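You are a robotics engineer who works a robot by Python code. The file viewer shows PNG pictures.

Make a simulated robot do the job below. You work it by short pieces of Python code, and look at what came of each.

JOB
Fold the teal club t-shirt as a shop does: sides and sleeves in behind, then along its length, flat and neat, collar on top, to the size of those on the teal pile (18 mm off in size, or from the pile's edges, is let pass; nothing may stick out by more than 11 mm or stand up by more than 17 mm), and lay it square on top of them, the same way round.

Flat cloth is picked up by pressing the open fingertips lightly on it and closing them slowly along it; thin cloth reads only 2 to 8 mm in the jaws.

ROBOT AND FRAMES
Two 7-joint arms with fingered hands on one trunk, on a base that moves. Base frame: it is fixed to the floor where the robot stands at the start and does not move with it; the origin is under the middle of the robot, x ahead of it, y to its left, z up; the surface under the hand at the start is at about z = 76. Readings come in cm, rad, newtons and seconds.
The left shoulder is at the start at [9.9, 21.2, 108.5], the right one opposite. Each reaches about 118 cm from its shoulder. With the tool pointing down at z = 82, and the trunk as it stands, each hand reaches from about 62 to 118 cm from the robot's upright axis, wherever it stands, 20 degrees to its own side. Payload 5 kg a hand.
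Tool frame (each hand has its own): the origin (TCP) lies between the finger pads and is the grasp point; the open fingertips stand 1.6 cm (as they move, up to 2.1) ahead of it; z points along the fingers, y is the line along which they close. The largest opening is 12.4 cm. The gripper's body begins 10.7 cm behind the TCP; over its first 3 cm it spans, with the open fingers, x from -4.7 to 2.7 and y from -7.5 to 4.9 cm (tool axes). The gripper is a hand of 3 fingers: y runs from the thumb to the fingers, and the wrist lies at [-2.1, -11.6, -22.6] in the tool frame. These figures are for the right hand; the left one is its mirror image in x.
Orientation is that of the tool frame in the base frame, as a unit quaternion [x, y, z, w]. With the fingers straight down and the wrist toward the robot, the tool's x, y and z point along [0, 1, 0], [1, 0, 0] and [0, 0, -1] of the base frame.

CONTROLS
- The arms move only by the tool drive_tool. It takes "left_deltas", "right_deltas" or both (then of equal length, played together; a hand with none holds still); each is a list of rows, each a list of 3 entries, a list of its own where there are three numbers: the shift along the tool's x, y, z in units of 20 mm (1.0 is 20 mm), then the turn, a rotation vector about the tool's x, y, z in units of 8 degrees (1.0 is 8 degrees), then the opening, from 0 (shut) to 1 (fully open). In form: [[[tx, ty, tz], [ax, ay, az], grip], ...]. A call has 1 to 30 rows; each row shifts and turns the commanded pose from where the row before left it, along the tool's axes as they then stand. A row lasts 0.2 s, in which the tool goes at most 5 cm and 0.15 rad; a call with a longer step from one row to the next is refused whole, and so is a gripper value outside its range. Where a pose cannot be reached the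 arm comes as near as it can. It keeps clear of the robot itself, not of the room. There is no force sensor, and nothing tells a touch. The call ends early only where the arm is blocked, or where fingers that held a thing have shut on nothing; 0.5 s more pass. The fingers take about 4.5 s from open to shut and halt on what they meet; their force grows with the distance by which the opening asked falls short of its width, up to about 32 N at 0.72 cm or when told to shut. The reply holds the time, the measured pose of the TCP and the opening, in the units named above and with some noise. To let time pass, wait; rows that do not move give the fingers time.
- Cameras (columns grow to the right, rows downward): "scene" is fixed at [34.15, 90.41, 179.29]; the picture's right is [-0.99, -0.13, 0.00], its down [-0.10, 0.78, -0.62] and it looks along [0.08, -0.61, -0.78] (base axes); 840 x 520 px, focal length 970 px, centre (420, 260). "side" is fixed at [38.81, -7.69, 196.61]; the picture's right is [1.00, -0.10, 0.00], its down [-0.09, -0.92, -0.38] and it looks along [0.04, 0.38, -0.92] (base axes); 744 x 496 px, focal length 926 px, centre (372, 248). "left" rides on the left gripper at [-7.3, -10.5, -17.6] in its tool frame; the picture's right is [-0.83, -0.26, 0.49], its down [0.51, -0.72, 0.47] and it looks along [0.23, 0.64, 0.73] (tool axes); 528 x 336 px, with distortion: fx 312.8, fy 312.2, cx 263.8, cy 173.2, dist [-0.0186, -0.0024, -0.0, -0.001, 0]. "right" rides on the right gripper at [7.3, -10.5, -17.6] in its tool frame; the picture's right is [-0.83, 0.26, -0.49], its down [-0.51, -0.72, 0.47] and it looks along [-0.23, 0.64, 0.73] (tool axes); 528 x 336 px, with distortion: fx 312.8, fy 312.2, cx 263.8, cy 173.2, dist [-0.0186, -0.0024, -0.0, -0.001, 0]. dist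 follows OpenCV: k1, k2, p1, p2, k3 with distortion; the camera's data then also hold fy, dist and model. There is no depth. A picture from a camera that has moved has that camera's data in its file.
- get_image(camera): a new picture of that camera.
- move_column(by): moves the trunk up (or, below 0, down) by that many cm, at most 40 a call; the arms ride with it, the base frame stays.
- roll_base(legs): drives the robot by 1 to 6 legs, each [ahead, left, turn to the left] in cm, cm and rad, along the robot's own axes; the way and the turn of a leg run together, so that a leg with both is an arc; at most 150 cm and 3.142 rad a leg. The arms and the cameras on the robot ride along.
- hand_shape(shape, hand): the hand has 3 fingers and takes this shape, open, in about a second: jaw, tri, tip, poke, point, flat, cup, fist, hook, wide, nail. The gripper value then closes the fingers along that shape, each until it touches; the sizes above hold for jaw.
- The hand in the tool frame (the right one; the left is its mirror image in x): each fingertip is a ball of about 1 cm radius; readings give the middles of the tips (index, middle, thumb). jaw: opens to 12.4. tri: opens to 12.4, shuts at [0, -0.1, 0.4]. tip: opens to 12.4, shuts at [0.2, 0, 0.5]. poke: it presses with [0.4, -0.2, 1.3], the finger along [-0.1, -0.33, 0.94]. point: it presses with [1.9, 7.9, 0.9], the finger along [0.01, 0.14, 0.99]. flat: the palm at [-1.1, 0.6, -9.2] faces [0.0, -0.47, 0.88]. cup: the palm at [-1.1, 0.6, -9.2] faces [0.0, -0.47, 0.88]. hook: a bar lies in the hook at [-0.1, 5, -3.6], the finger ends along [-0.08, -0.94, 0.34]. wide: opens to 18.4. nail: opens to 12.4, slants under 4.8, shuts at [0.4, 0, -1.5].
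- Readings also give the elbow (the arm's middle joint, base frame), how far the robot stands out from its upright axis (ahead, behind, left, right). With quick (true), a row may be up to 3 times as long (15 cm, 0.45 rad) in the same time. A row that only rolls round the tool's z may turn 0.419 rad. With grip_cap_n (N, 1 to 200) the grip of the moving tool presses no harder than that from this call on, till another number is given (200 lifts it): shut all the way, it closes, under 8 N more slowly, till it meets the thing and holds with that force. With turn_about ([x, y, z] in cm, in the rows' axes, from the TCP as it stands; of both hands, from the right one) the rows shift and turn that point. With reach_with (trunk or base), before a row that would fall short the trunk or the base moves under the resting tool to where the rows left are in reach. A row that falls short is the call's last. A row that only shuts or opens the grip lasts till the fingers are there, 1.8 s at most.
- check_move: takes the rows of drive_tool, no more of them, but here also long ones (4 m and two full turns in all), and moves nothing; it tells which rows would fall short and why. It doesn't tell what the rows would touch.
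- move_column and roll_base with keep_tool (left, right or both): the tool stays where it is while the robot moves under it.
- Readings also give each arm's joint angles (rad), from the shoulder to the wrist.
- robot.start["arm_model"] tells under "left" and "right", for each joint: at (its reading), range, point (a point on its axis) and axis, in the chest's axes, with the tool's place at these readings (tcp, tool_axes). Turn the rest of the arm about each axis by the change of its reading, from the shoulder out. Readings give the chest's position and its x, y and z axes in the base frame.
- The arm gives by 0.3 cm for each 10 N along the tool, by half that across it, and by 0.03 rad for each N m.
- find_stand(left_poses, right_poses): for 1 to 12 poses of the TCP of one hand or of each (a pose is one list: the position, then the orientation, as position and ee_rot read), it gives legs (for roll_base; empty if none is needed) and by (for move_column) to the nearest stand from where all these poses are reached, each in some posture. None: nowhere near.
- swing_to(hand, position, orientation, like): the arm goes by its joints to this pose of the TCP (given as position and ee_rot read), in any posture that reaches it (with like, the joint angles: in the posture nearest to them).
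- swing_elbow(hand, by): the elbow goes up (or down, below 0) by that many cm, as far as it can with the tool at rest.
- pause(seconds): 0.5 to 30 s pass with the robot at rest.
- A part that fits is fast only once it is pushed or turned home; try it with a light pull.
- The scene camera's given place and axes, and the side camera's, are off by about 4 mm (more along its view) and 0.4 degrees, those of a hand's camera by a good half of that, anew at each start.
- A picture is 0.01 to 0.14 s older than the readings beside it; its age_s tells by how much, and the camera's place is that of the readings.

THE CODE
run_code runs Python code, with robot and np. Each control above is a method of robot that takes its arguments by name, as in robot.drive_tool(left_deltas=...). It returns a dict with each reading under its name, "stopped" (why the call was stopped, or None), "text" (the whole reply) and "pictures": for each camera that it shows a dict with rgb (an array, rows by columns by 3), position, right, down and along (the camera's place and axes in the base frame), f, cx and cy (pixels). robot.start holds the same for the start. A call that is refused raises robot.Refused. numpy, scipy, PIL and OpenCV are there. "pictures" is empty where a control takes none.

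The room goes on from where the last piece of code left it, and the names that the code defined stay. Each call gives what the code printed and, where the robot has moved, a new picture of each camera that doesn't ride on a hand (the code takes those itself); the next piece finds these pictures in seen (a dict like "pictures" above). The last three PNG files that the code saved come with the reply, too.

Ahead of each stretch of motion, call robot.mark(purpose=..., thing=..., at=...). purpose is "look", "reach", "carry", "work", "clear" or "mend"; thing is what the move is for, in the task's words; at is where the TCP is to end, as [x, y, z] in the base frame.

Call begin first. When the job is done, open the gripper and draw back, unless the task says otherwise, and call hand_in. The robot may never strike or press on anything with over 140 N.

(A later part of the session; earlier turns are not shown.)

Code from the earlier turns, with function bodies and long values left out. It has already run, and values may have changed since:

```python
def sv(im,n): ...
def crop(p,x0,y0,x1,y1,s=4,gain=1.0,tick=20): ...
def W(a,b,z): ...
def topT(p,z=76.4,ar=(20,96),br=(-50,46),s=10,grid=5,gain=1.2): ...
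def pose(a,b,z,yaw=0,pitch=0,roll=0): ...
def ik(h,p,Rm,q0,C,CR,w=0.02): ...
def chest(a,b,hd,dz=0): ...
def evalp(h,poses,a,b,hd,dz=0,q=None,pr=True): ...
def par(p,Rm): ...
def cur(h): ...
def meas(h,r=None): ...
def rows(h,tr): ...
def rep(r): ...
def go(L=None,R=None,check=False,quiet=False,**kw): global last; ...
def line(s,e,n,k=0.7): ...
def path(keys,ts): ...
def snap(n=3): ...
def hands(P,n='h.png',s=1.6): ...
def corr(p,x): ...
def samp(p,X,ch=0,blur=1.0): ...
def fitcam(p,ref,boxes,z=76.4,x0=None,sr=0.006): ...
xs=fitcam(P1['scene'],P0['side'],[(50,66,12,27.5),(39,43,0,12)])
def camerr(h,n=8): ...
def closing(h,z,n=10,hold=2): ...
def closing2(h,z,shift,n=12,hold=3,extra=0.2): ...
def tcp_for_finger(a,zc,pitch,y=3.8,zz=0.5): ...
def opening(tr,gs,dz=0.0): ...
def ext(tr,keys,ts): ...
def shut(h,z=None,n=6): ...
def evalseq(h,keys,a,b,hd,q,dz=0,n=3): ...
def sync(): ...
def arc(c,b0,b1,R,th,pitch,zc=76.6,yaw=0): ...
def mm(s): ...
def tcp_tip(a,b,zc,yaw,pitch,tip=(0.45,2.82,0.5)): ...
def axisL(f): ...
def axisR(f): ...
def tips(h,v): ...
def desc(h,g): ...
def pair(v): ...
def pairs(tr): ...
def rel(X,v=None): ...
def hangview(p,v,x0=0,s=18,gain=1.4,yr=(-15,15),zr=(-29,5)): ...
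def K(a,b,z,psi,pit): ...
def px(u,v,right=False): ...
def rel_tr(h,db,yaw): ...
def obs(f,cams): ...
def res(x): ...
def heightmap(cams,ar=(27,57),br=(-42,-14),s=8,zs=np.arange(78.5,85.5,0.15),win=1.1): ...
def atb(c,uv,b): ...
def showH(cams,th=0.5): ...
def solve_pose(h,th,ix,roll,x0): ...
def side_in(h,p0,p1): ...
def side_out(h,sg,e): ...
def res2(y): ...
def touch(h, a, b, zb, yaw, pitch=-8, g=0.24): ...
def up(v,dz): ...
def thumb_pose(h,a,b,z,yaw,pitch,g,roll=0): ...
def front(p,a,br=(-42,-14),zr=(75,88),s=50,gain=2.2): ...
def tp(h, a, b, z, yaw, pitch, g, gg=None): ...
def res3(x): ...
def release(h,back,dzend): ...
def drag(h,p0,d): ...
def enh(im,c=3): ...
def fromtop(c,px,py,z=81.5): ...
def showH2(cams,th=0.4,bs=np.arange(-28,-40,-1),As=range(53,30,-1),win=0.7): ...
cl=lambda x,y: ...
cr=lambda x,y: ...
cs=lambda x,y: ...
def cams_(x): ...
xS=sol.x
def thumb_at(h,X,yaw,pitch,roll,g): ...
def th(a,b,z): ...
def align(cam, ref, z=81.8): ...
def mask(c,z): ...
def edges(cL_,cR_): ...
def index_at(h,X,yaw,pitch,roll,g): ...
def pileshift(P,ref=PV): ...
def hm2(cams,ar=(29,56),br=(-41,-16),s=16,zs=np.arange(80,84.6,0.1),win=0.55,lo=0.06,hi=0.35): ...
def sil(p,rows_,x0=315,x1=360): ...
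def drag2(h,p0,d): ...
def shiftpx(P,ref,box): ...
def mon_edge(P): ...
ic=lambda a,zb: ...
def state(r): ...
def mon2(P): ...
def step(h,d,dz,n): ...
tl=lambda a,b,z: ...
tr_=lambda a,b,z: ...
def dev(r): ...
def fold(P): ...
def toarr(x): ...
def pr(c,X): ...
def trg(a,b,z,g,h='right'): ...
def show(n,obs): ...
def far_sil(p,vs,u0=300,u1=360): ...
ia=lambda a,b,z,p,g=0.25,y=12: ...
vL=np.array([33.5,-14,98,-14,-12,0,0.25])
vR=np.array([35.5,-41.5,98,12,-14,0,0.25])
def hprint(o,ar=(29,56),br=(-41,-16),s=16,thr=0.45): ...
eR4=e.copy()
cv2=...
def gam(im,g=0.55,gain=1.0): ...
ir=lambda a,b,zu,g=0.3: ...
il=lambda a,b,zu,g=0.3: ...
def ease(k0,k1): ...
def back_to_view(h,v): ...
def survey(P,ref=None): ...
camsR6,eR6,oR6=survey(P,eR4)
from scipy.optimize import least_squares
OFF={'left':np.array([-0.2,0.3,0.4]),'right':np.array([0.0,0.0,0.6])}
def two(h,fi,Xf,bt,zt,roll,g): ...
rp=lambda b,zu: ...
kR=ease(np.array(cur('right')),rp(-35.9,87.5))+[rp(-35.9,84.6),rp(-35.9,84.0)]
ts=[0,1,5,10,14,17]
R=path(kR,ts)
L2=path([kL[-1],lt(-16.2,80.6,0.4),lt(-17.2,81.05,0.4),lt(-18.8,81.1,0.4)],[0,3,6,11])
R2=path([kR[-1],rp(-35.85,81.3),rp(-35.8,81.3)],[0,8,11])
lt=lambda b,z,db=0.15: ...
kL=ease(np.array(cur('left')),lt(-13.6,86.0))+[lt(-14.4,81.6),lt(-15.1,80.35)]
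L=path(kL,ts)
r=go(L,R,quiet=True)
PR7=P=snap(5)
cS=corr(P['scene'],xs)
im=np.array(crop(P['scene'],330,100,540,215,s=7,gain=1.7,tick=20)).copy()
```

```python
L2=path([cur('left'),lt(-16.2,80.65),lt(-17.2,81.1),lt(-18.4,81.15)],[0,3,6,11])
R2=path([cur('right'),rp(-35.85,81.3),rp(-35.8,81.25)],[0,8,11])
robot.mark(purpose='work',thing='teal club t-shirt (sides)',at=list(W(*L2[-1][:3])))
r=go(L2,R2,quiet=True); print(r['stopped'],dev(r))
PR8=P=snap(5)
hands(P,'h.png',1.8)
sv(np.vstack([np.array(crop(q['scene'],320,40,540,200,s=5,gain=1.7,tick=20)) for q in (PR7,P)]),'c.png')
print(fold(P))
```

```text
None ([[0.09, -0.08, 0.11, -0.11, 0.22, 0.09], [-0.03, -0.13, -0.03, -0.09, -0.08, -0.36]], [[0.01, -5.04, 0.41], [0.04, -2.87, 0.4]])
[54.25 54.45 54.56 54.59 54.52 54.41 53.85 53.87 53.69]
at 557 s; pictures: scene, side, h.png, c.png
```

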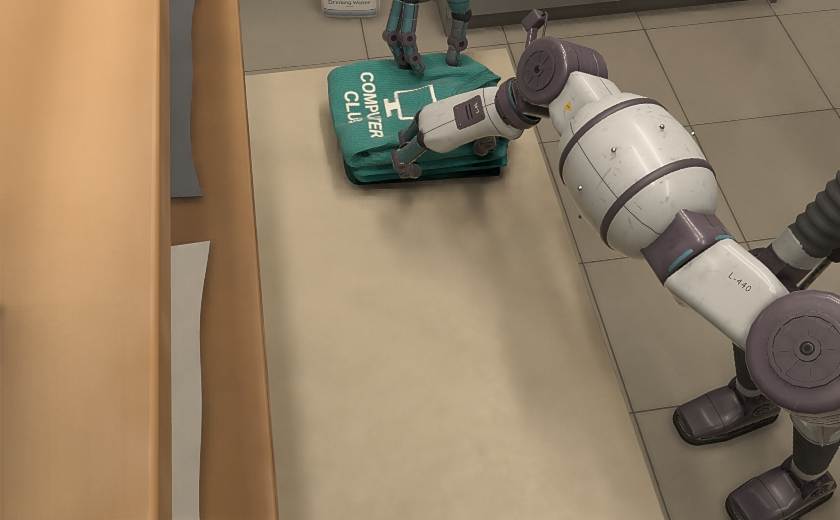

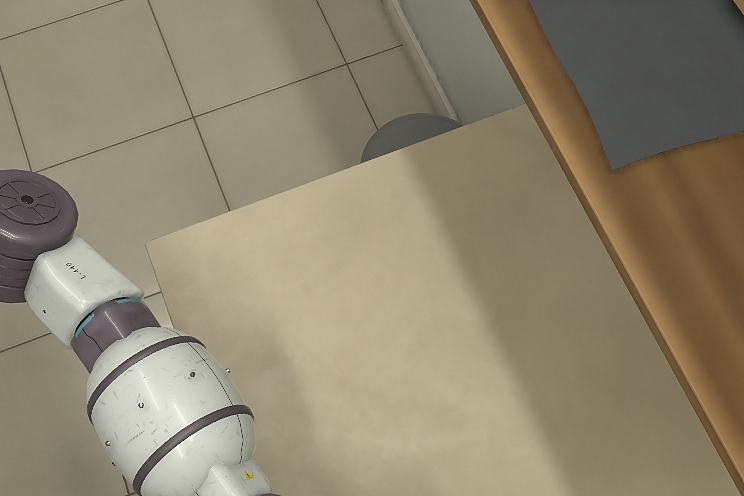

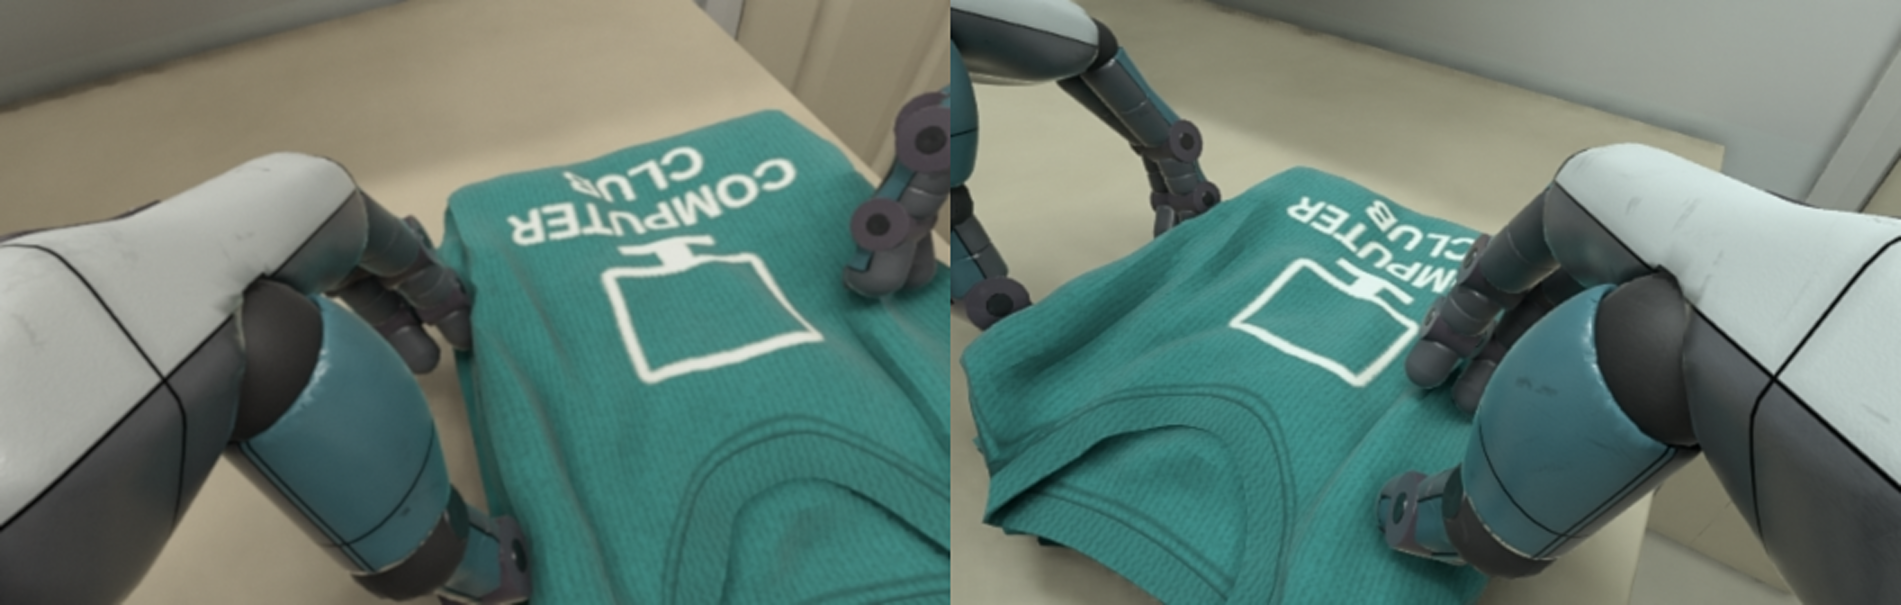

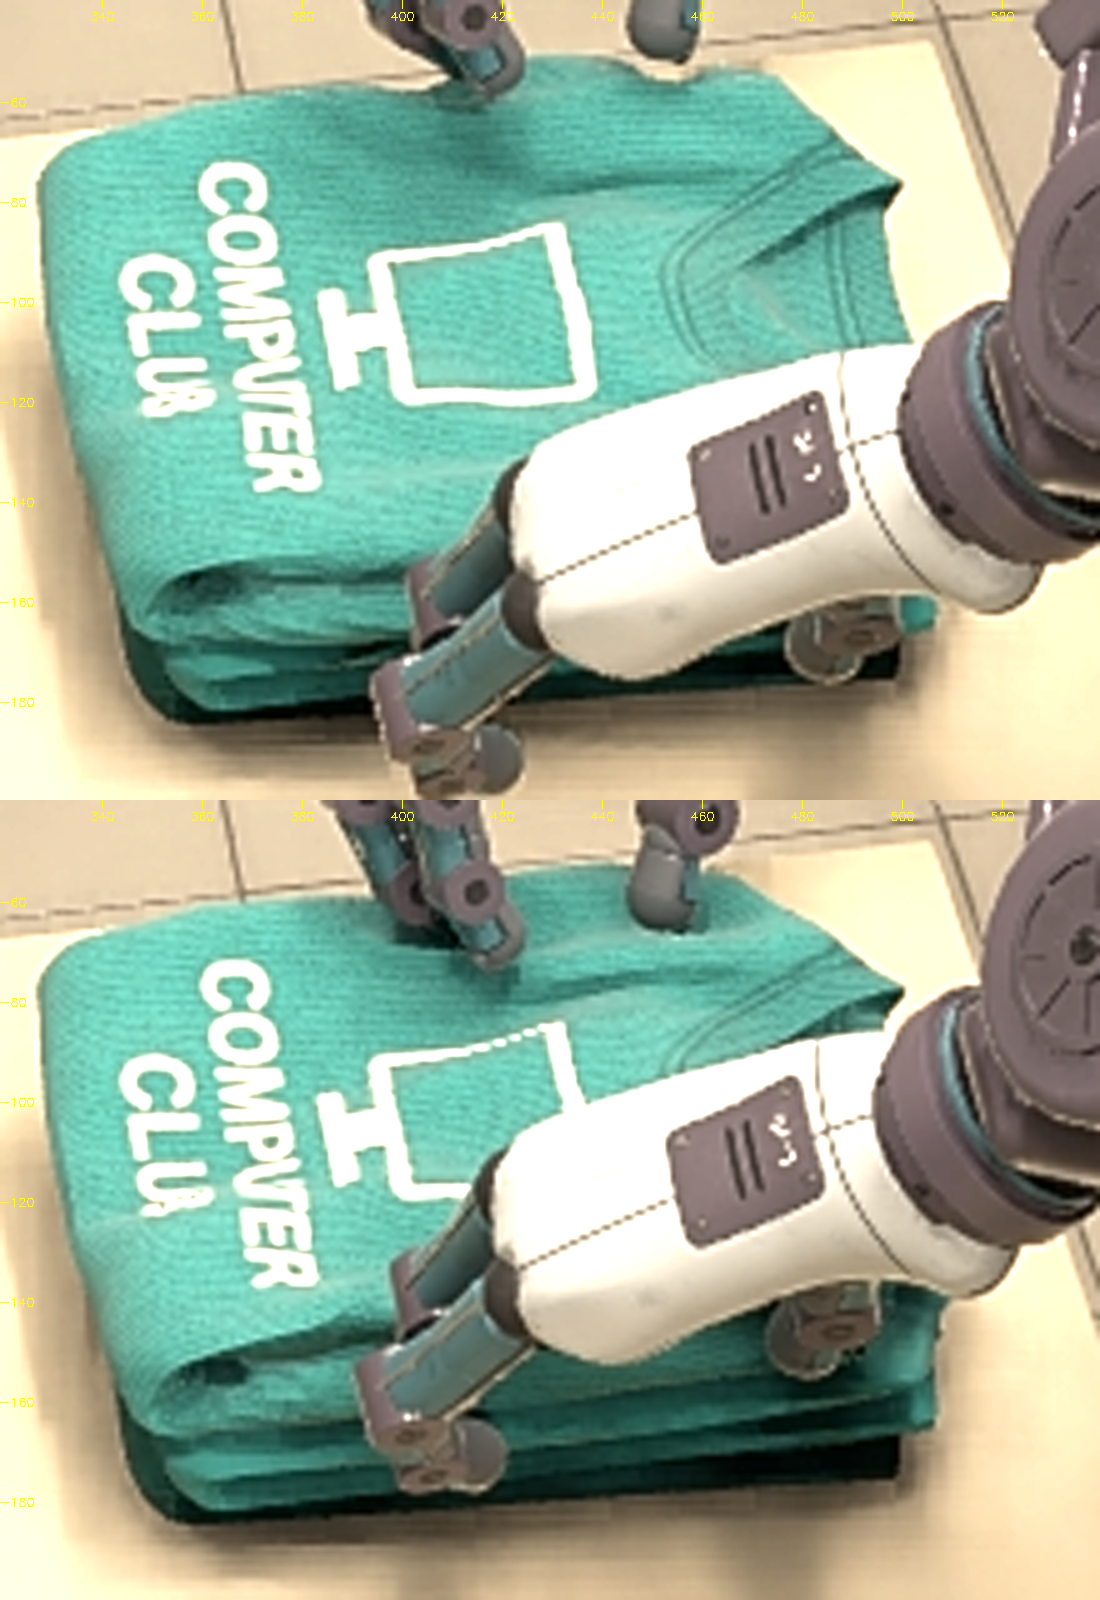

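```python
k0=np.array(cur('left')); k1=lt(-17.6,81.75); k2=lt(-15.7,83.6); k3=lt(-14.5,87.0)
L=path([k0,k1,k2,k3,k3+0.55*(vL-k3),k3+0.95*(vL-k3),vL],[0,3,7,10,14,17,18])
k0=np.array(cur('right')); k1=up(k0,0.3); k2=up(k0,1.8); k3=up(k0,5)
k1,k2,k3=map(np.array,(k1,k2,k3))
R=path([k0,k1,k2,k3,k3+0.55*(vR-k3),k3+0.95*(vR-k3),vR],[0,3,7,10,14,17,18])
robot.mark(purpose='clear',thing='teal club t-shirt',at=list(W(*vL[:3])))
r=go(L,R,quiet=True); print(r['stopped'],dev(r))
PR9=P=snap(8)
camsR9,eR9,oR9=survey(P,eR6)
```

```text
None ([[0.08, -0.12, 0.06, -0.06, -0.01, 0.28], [-0.13, -0.03, 0.02, -0.02, 0.11, -0.22]], [[0.04, -2.45, 0.28], [0.02, -2.65, 0.4]])
[[ 31.   -17.7  -37.42  19.72 -17.73 -37.45]
 [ 32.   -17.53 -38.7   21.18 -16.55 -38.65]
 [ 33.   -17.5  -39.17  21.67 -16.7  -38.67]
 [ 34.   -17.48 -39.5   22.02 -16.85 -39.17]
 [ 35.   -17.38 -39.78  22.4  -16.98 -39.33]
 [ 36.   -17.35 -39.75  22.4  -17.08 -39.33]
 [ 37.   -17.3  -39.58  22.28 -17.12 -39.08]
 [ 38.   -17.28 -39.48  22.2  -17.2  -39.05]
 [ 39.   -17.3  -39.4   22.1  -17.23 -39.03]
 [ 40.   -17.35 -39.22  21.88 -17.2  -38.95]
 [ 41.   -17.42 -39.05  21.62 -17.18 -38.8 ]
 [ 42.   -17.55 -38.88  21.32 -17.12 -38.7 ]
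 [ 43.   -17.68 -38.72  21.05 -17.08 -38.5 ]
 [ 44.   -17.68 -38.75  21.08 -17.05 -38.53]
 [ 45.   -17.68 -38.65  20.98 -17.08 -38.45]
 [ 46.   -17.73 -38.55  20.82 -17.15 -38.4 ]
 [ 47.   -17.73 -38.4   20.68 -17.28 -38.38]
 [ 48.   -17.62 -38.35  20.72 -17.45 -38.33]
 [ 49.   -17.58 -38.38  20.8  -17.6  -38.3 ]
 [ 50.   -17.62 -38.53  20.9  -17.65 -38.5 ]
 [ 51.   -18.38 -38.48  20.1  -18.35 -38.45]
 [ 52.   -18.62 -38.35  19.73 -18.6  -38.33]
 [ 53.   -18.98 -38.2   19.23 -19.   -38.17]
 [ 54.   -27.55 -37.83  10.28 -27.95 -37.8 ]]
      -17  -18  -19  -20  -21  -22  -23  -24  -25  -26  -27  -28  -29  -30  -31  -32  -33  -34  -35  -36  -37  -38  -39  -40
  54    .    .    .    .    .    .    .    .    .    .  0.5  0.7  0.7  0.8  0.9    .  1.0  1.1  1.2    .    .    .    .    .
  53    .    .    .    .  1.7    .    .  1.7    .    .  0.9  0.7  0.7    .  1.2  1.3  1.4  1.4  1.5  1.7  1.8    .    .    .
  52    .    .    .  2.0  2.0  2.0  2.0  2.0    .    .    .    .    .  3.4    .    .  1.4  1.4  1.6  1.7  1.9    .    .    .
  51    .    .  1.9  2.0  2.0  2.0  2.0  2.0  2.0    .    .    .  0.5    .    .    .  1.3  1.3  1.5  1.7  2.0    .    .    .
  50    .    .  2.0  2.0  2.0  2.0  2.2  2.2    .    .    .    .  0.5    .    .    .  1.2  1.3    .  1.8  2.0  2.1    .    .
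  49    .    .    .    .  2.0    .    .    .    .    .    .    .    .    .    .    .    .    .    .  2.0  2.2    .    .    .
  48    .    .    .  2.2  2.0  1.6  1.4  1.2  1.0    .    .    .    .    .    .    .    .    .    .    .  2.5    .    .    .
  47    .    .    .  2.3  2.0  1.6  1.5  1.4  1.4  1.3    .    .    .    .  0.8  0.9  1.1  1.4  2.0  2.3  2.6    .    .    .
  46    .    .  2.4  2.3  2.0  1.6  1.5  1.5  1.5    .    .    .    .    .  0.9  0.9  1.1  1.4  2.0  2.2  2.6    .    .    .
  45    .    .  2.5  2.3  2.1  1.6  1.6  1.7    .    .    .    .    .    .    .  0.9  1.2  1.5  2.0  2.3  2.7    .    .    .
  44    .    .  2.4  2.3  2.2  1.7  1.7  1.8    .  1.5  1.3  1.3  1.4  1.4    .    .  1.1  1.6  2.3  2.6  2.8    .    .    .
  43    .  2.3  2.4  2.4  2.3  1.7  1.7  1.7    .  1.4  1.3  1.3  1.4  1.6  1.5    .  1.2  1.7  2.5  2.6  2.5  2.3    .    .
  42    .  2.5  2.4  2.3  2.2  1.8  1.7  1.7    .  1.4  1.4  1.4  1.6  1.7  1.5    .  1.2  2.4  2.5  2.5  2.4  2.3    .    .
  41    .  2.5  2.5  2.3  2.2  1.8  1.8  1.7    .  1.5  1.6  1.6  1.7  1.8  1.8    .  1.3  2.3  2.5  2.5  2.4  2.5    .    .
  40    .  2.6  2.6  2.2  2.1  1.9  1.9  1.6    .    .  1.8  1.8  1.9  2.0    .  1.6  1.7  1.9  2.5  2.4  2.4  2.5    .    .
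  39    .  2.7  2.7  2.0  2.1  2.0  1.9  1.6  1.9  2.0  2.0  2.0  2.0  2.1  2.1  1.8  1.8  1.8  2.5  2.3  2.3  2.4    .    .
  38    .  2.8  2.8  2.1  2.0  1.9  1.8  1.7  1.8  1.9  2.0  2.0  2.0  2.1  2.1  2.0  2.0  2.0  2.5  2.4  2.4  2.3    .    .
  37    .  2.8  2.8  2.1  1.9  1.7  1.7  1.7  1.7  1.5  1.8  2.0  2.0  1.9  1.9  1.9  2.1  2.1  2.4  2.3  2.2  2.2  2.0    .
  36    .  2.8  2.8  2.0  1.8  1.6  1.7  1.6  1.4  1.3  1.4  1.8  1.8  1.7  1.7  1.6  1.9  2.0  2.3  2.1  2.0  2.0    .    .
  35    .  2.9  2.9  2.0  2.1  1.5  1.6  1.6  1.4  1.1  1.1  1.2  1.4  1.5  1.4  1.4  1.7  1.9  2.2  1.9  1.6  1.5  1.3    .
  34    .  2.3  2.3  2.0  2.0  1.5  1.6  1.6  1.2  1.0  1.0  1.0  0.9  1.1  1.2  1.2  1.3  1.8  2.1  1.8  1.6  1.5  1.0    .
  33    .  2.4  3.1  2.1  2.1  1.4  1.5  1.4  1.3  1.0  0.8  0.7  0.1  0.9  0.8  1.0  1.1  1.3  2.0  1.8  1.6    .    .    .
  32    .  1.6  3.2  2.4  1.5  1.3  1.2  1.1  1.2  0.9  0.0  0.0  0.0  0.1  0.7  0.7  1.1  1.3  1.6    .    .    .    .    .
  31    .    .  2.0  2.0  1.5  1.3  0.8  0.8  0.8  0.0  0.0  0.0  0.0  0.1  0.5  0.8  0.9  1.3  1.4    .    .    .    .    .
  30    .    .    .    .  1.4  1.2  0.9  0.8  0.7  0.0  0.0  0.0  0.0  0.1  0.4  0.9  0.9  1.1  1.1    .    .    .    .    .
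median 81.6999999999999 max 83.3999999999998 p97 82.71499999999985
[54.28 54.45 54.55 54.6  54.5  54.37 53.91 53.9  53.77]
at 561 s; pictures: scene, side, t.png, h.png
```

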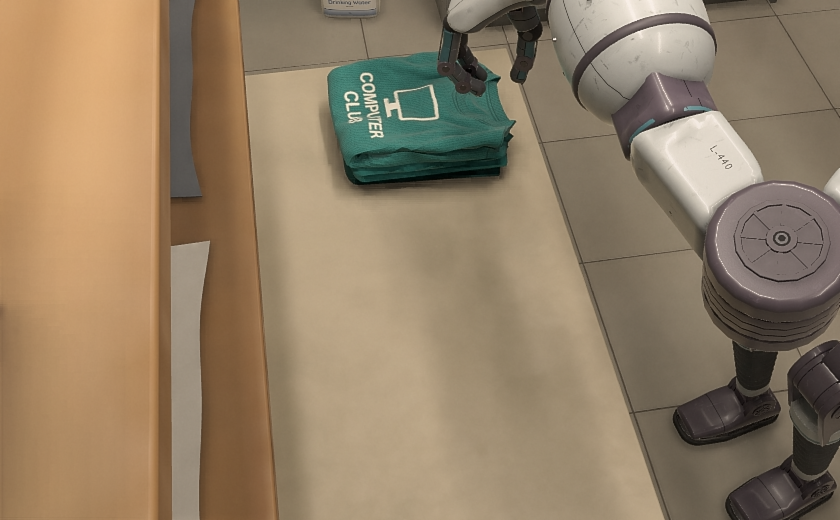

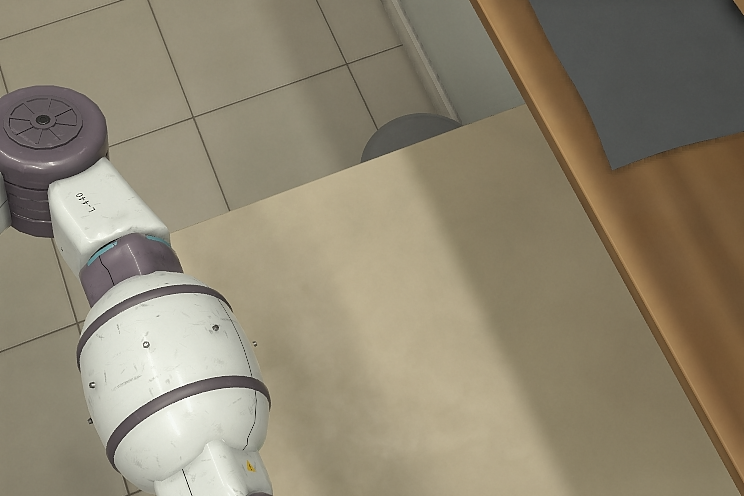

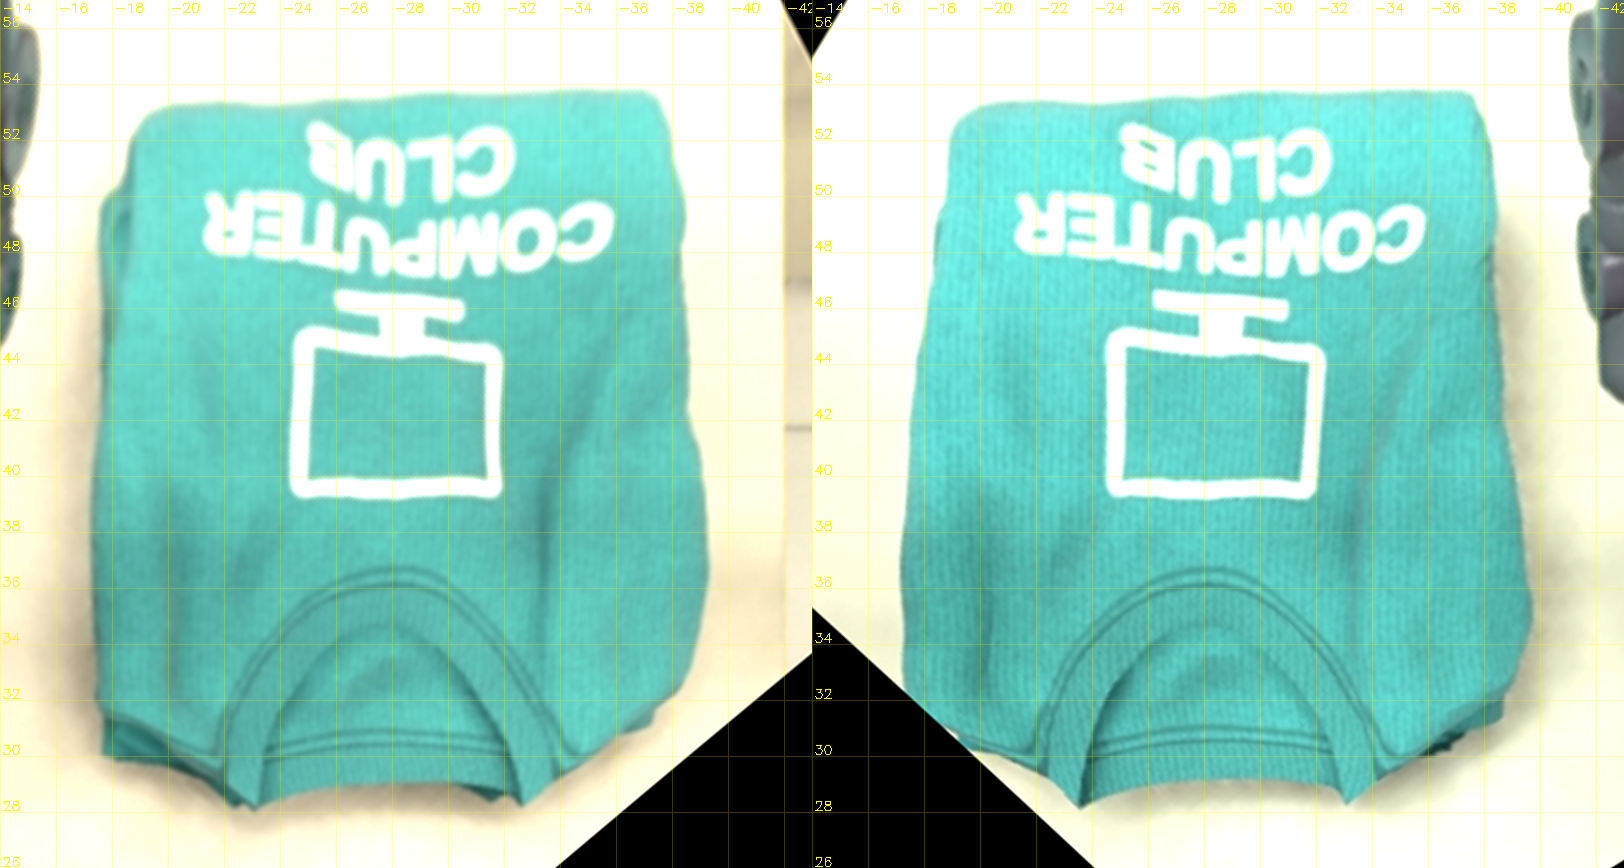

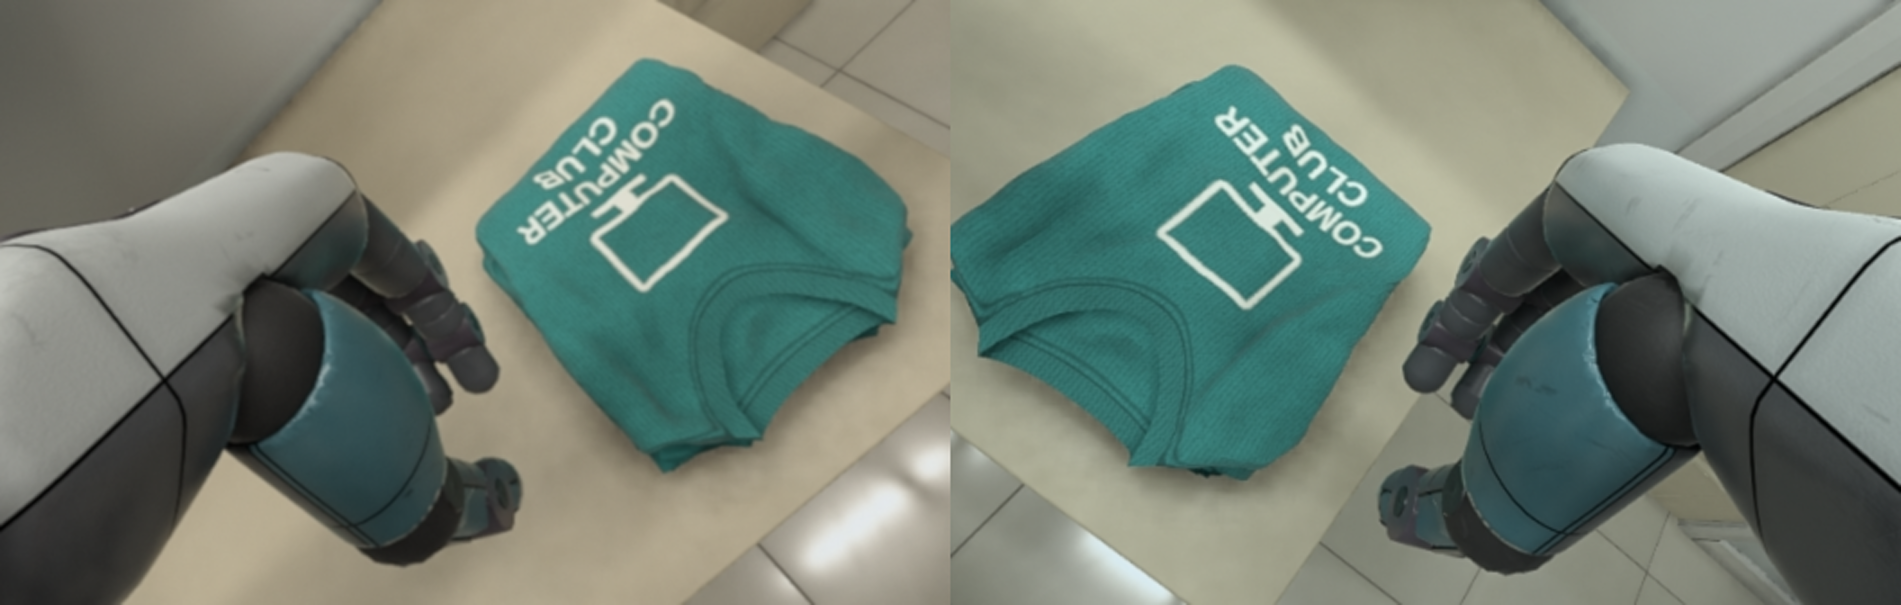

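```python
def fp(a,z,b=-30.0,pitch=-18,g=0.36): return np.array(index_at('right',np.array([a,b,z])+OFF['right'],2,pitch,0,g))
def lp(zu,a=32.7,b=-18.9): return np.array(index_at('left',np.array([a,b,zu+1])+OFF['left'],0,-6,-24,0.25))
for v,h in [(fp(56.2,80.2),'right'),(fp(52.8,81.05),'right'),(lp(81.9),'left')]: print(np.round(v,1),np.round(np.array(tips(h,v))-OFF[h],1).tolist())
kR=ease(np.array(cur('right')),fp(55.5,87.0))+[fp(56.6,82.3),fp(56.3,80.3)]
kL=ease(np.array(cur('left')),lp(87.0,32.5,-18.3))+[lp(84.6,32.7,-18.7),lp(83.8)]
ts=[0,1,6,11,15,18]
L=path(kL,ts); R=path(kR,ts)
print(np.round(np.abs(np.diff(np.array([kR[0]]+list(R)),axis=0)).max(0),2))
R2=path([kR[-1],fp(54.7,80.3),fp(53.95,80.85),fp(52.9,81.05)],[0,4,7,11])
L2=path([kL[-1],lp(81.9),lp(81.85)],[0,8,11])
c=go(list(L)+list(L2),list(R)+list(R2),check=True,quiet=True)
```

```text
[ 53.3 -31.   82.3   2.  -18.    0.    0.4] [[56.2, -30.0, 80.2], [56.3, -32.4, 80.2], [50.1, -31.1, 82.2]]
[ 49.9 -31.   83.1   2.  -18.    0.    0.4] [[52.8, -30.0, 81.0], [52.9, -32.4, 81.0], [46.7, -31.1, 83.1]]
[ 30.  -17.6  83.7   0.   -6.  -24.    0.2] [[32.7, -18.9, 82.9], [32.6, -16.7, 81.9], [27.6, -18.1, 83.1]]
[1.89 1.26 1.29 1.19 0.48 0.   0.01]
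every row is in reach
left fingertips at the last pose, as now bent (base frame): [[36.5, -8.6, 83.3], [35.9, -6.5, 82.4], [31.6, -9.2, 83.7]]
right fingertips at the last pose, as now bent (base frame): [[58.6, -13.8, 81.9], [59.5, -16.2, 81.9], [54.3, -16.2, 83.6]]
at 561 s; pictures: scene, side
```

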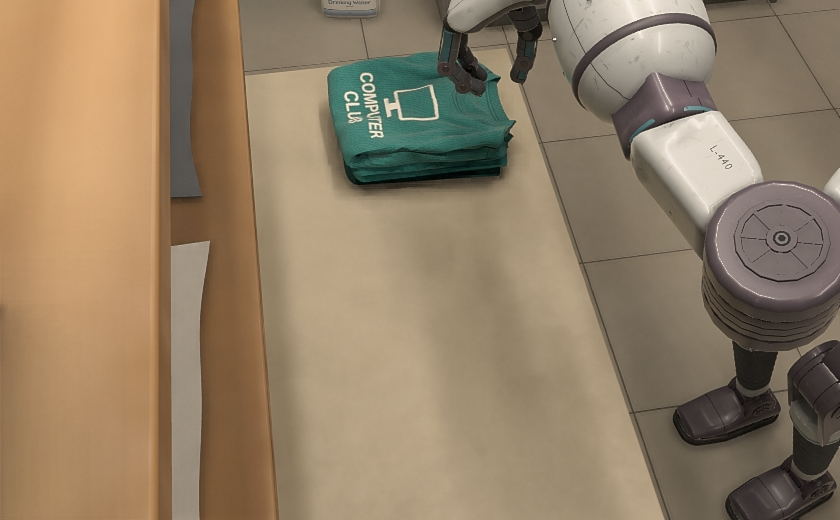

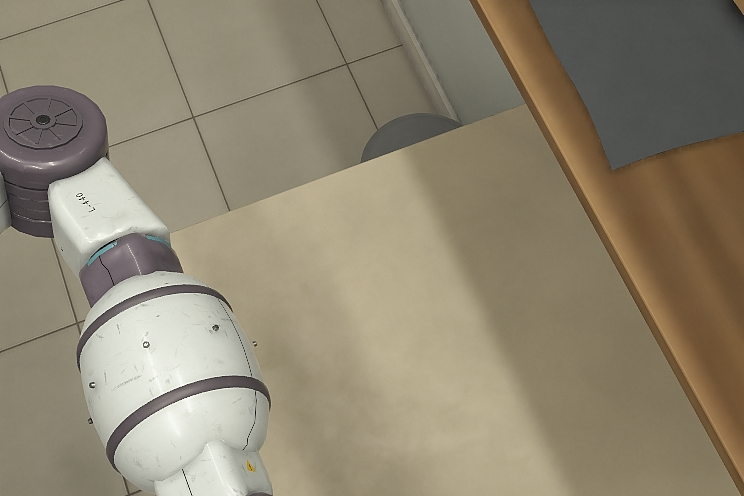

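```python
robot.mark(purpose='reach',thing='teal club t-shirt (fold)',at=list(W(*R[-1][:3])))
r=go(L,R,quiet=True); print(r['stopped'],dev(r))
PS1=P=snap(5)
cS=corr(P['scene'],xs)
im=np.array(crop(P['scene'],290,40,450,190,s=7,gain=1.7,tick=20)).copy()
for t in np.array(tips('right',cur('right')))-OFF['right']:
    u,v=pr(cS,W(*t)); cv2.circle(im,(int((u-290)*7),int((v-40)*7)),int(6.6*7),(255,0,0),1)
sv(im,'c.png'); hands(P,'h.png',1.8)
```

```text
None ([[0.12, -0.07, 0.06, 0.11, 0.07, 0.09], [-0.08, -0.06, 0.01, 0.06, -0.0, -0.16]], [[0.11, -2.59, 0.29], [-0.02, -3.17, 0.46]])
at 565 s; pictures: scene, side, c.png, h.png
```

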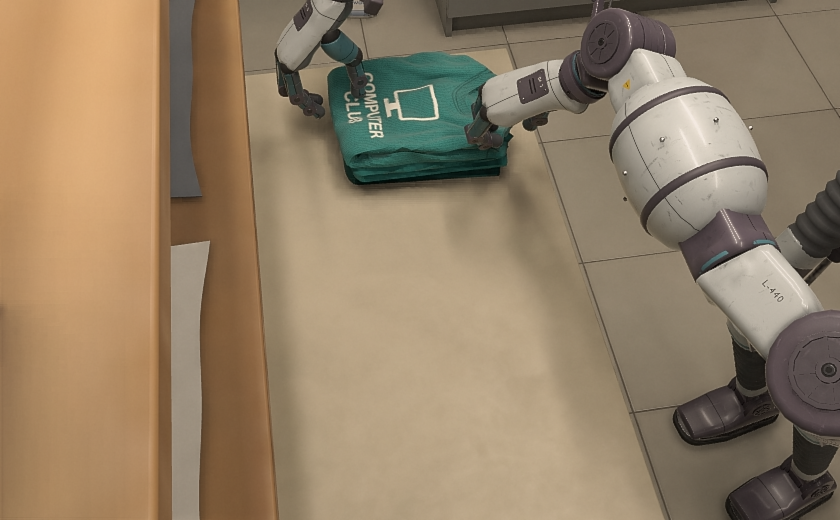

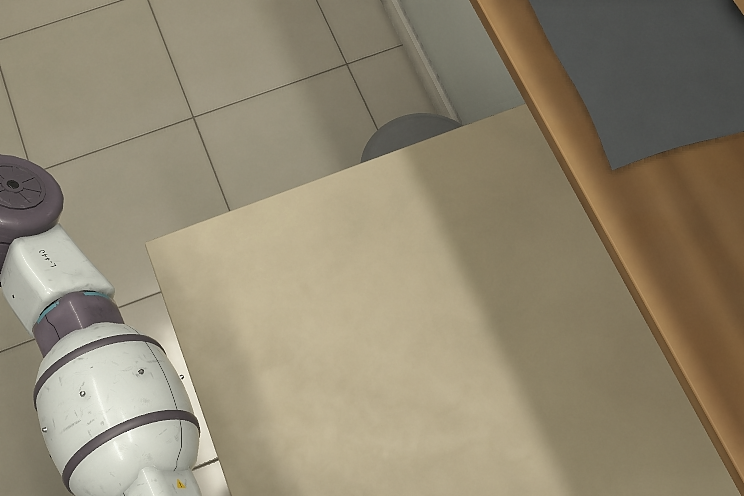

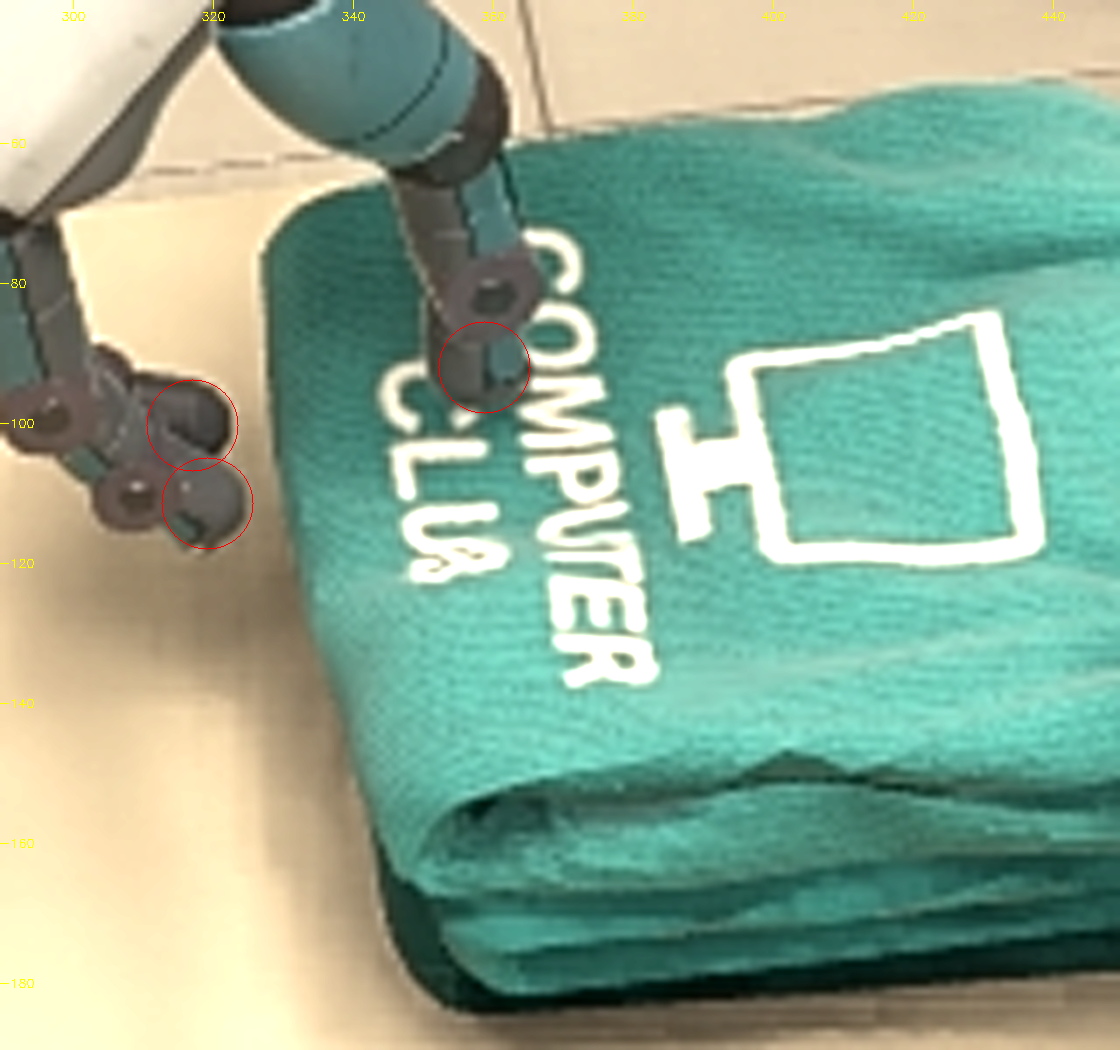

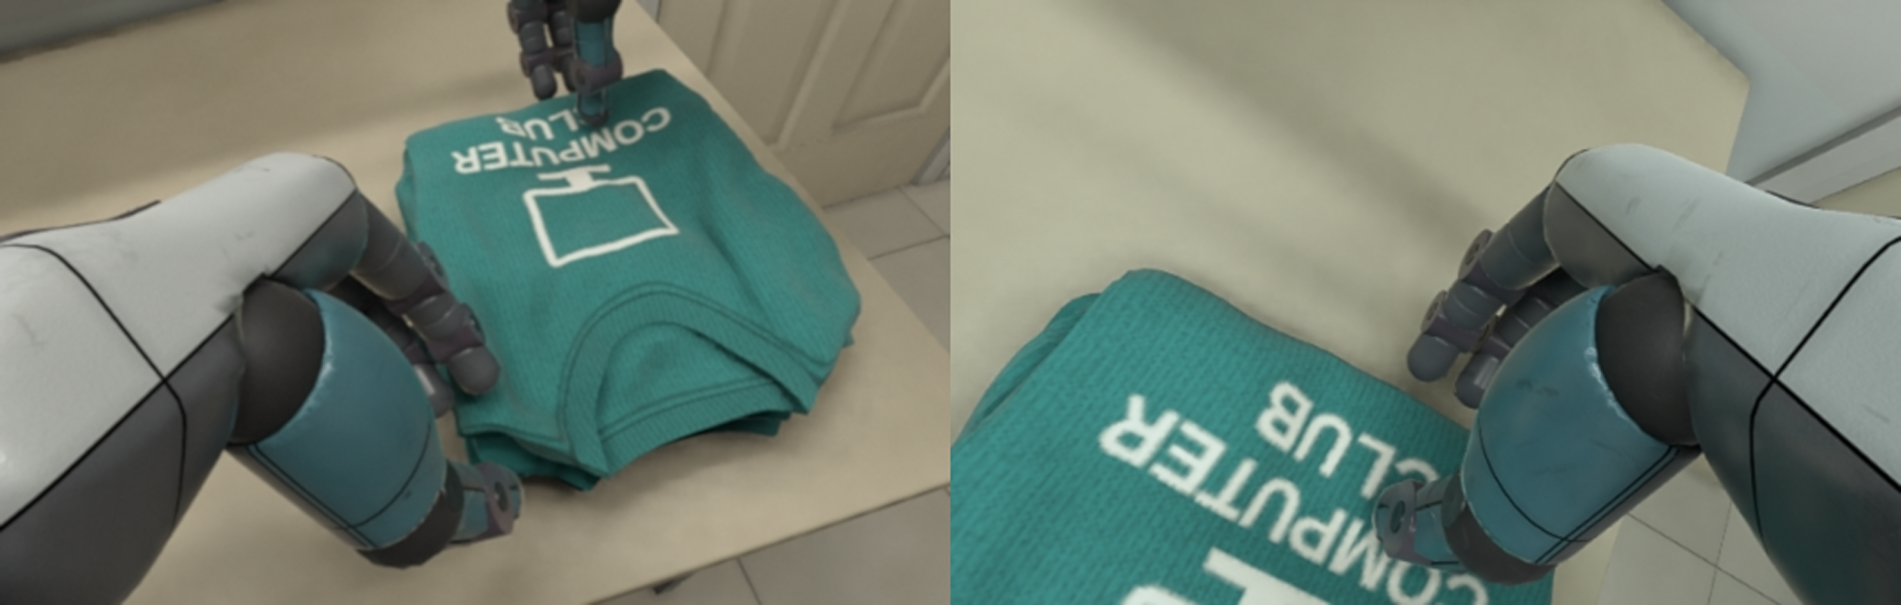

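```python
R2=path([cur('right'),fp(54.7,80.3),fp(53.95,80.8),fp(52.9,81.05)],[0,4,7,11])
L2=path([cur('left'),lp(81.9),lp(81.85)],[0,8,11])
robot.mark(purpose='work',thing='teal club t-shirt (fold)',at=list(W(*R2[-1][:3])))
r=go(L2,R2,quiet=True); print(r['stopped'],dev(r))
PS2=P=snap(5)
hands(P,'h.png',1.8)
sv(np.vstack([np.array(crop(q['scene'],300,40,540,200,s=5,gain=1.7,tick=20)) for q in (PS1,P)]),'c.png')
print(fold(P),pileshift(P,PS1),mon2(P))
```

```text
None ([[0.13, -0.1, 0.1, 0.11, 0.07, 0.09], [-0.05, -0.09, 0.03, 0.06, 0.15, -0.19]], [[0.11, -2.59, 0.29], [-0.02, -3.17, 0.46]])
[53.52 52.29 52.38 53.01 53.52 53.76 53.8  53.8  53.75] [-0.02  0.02] 0.12
at 568 s; pictures: scene, side, h.png, c.png
```

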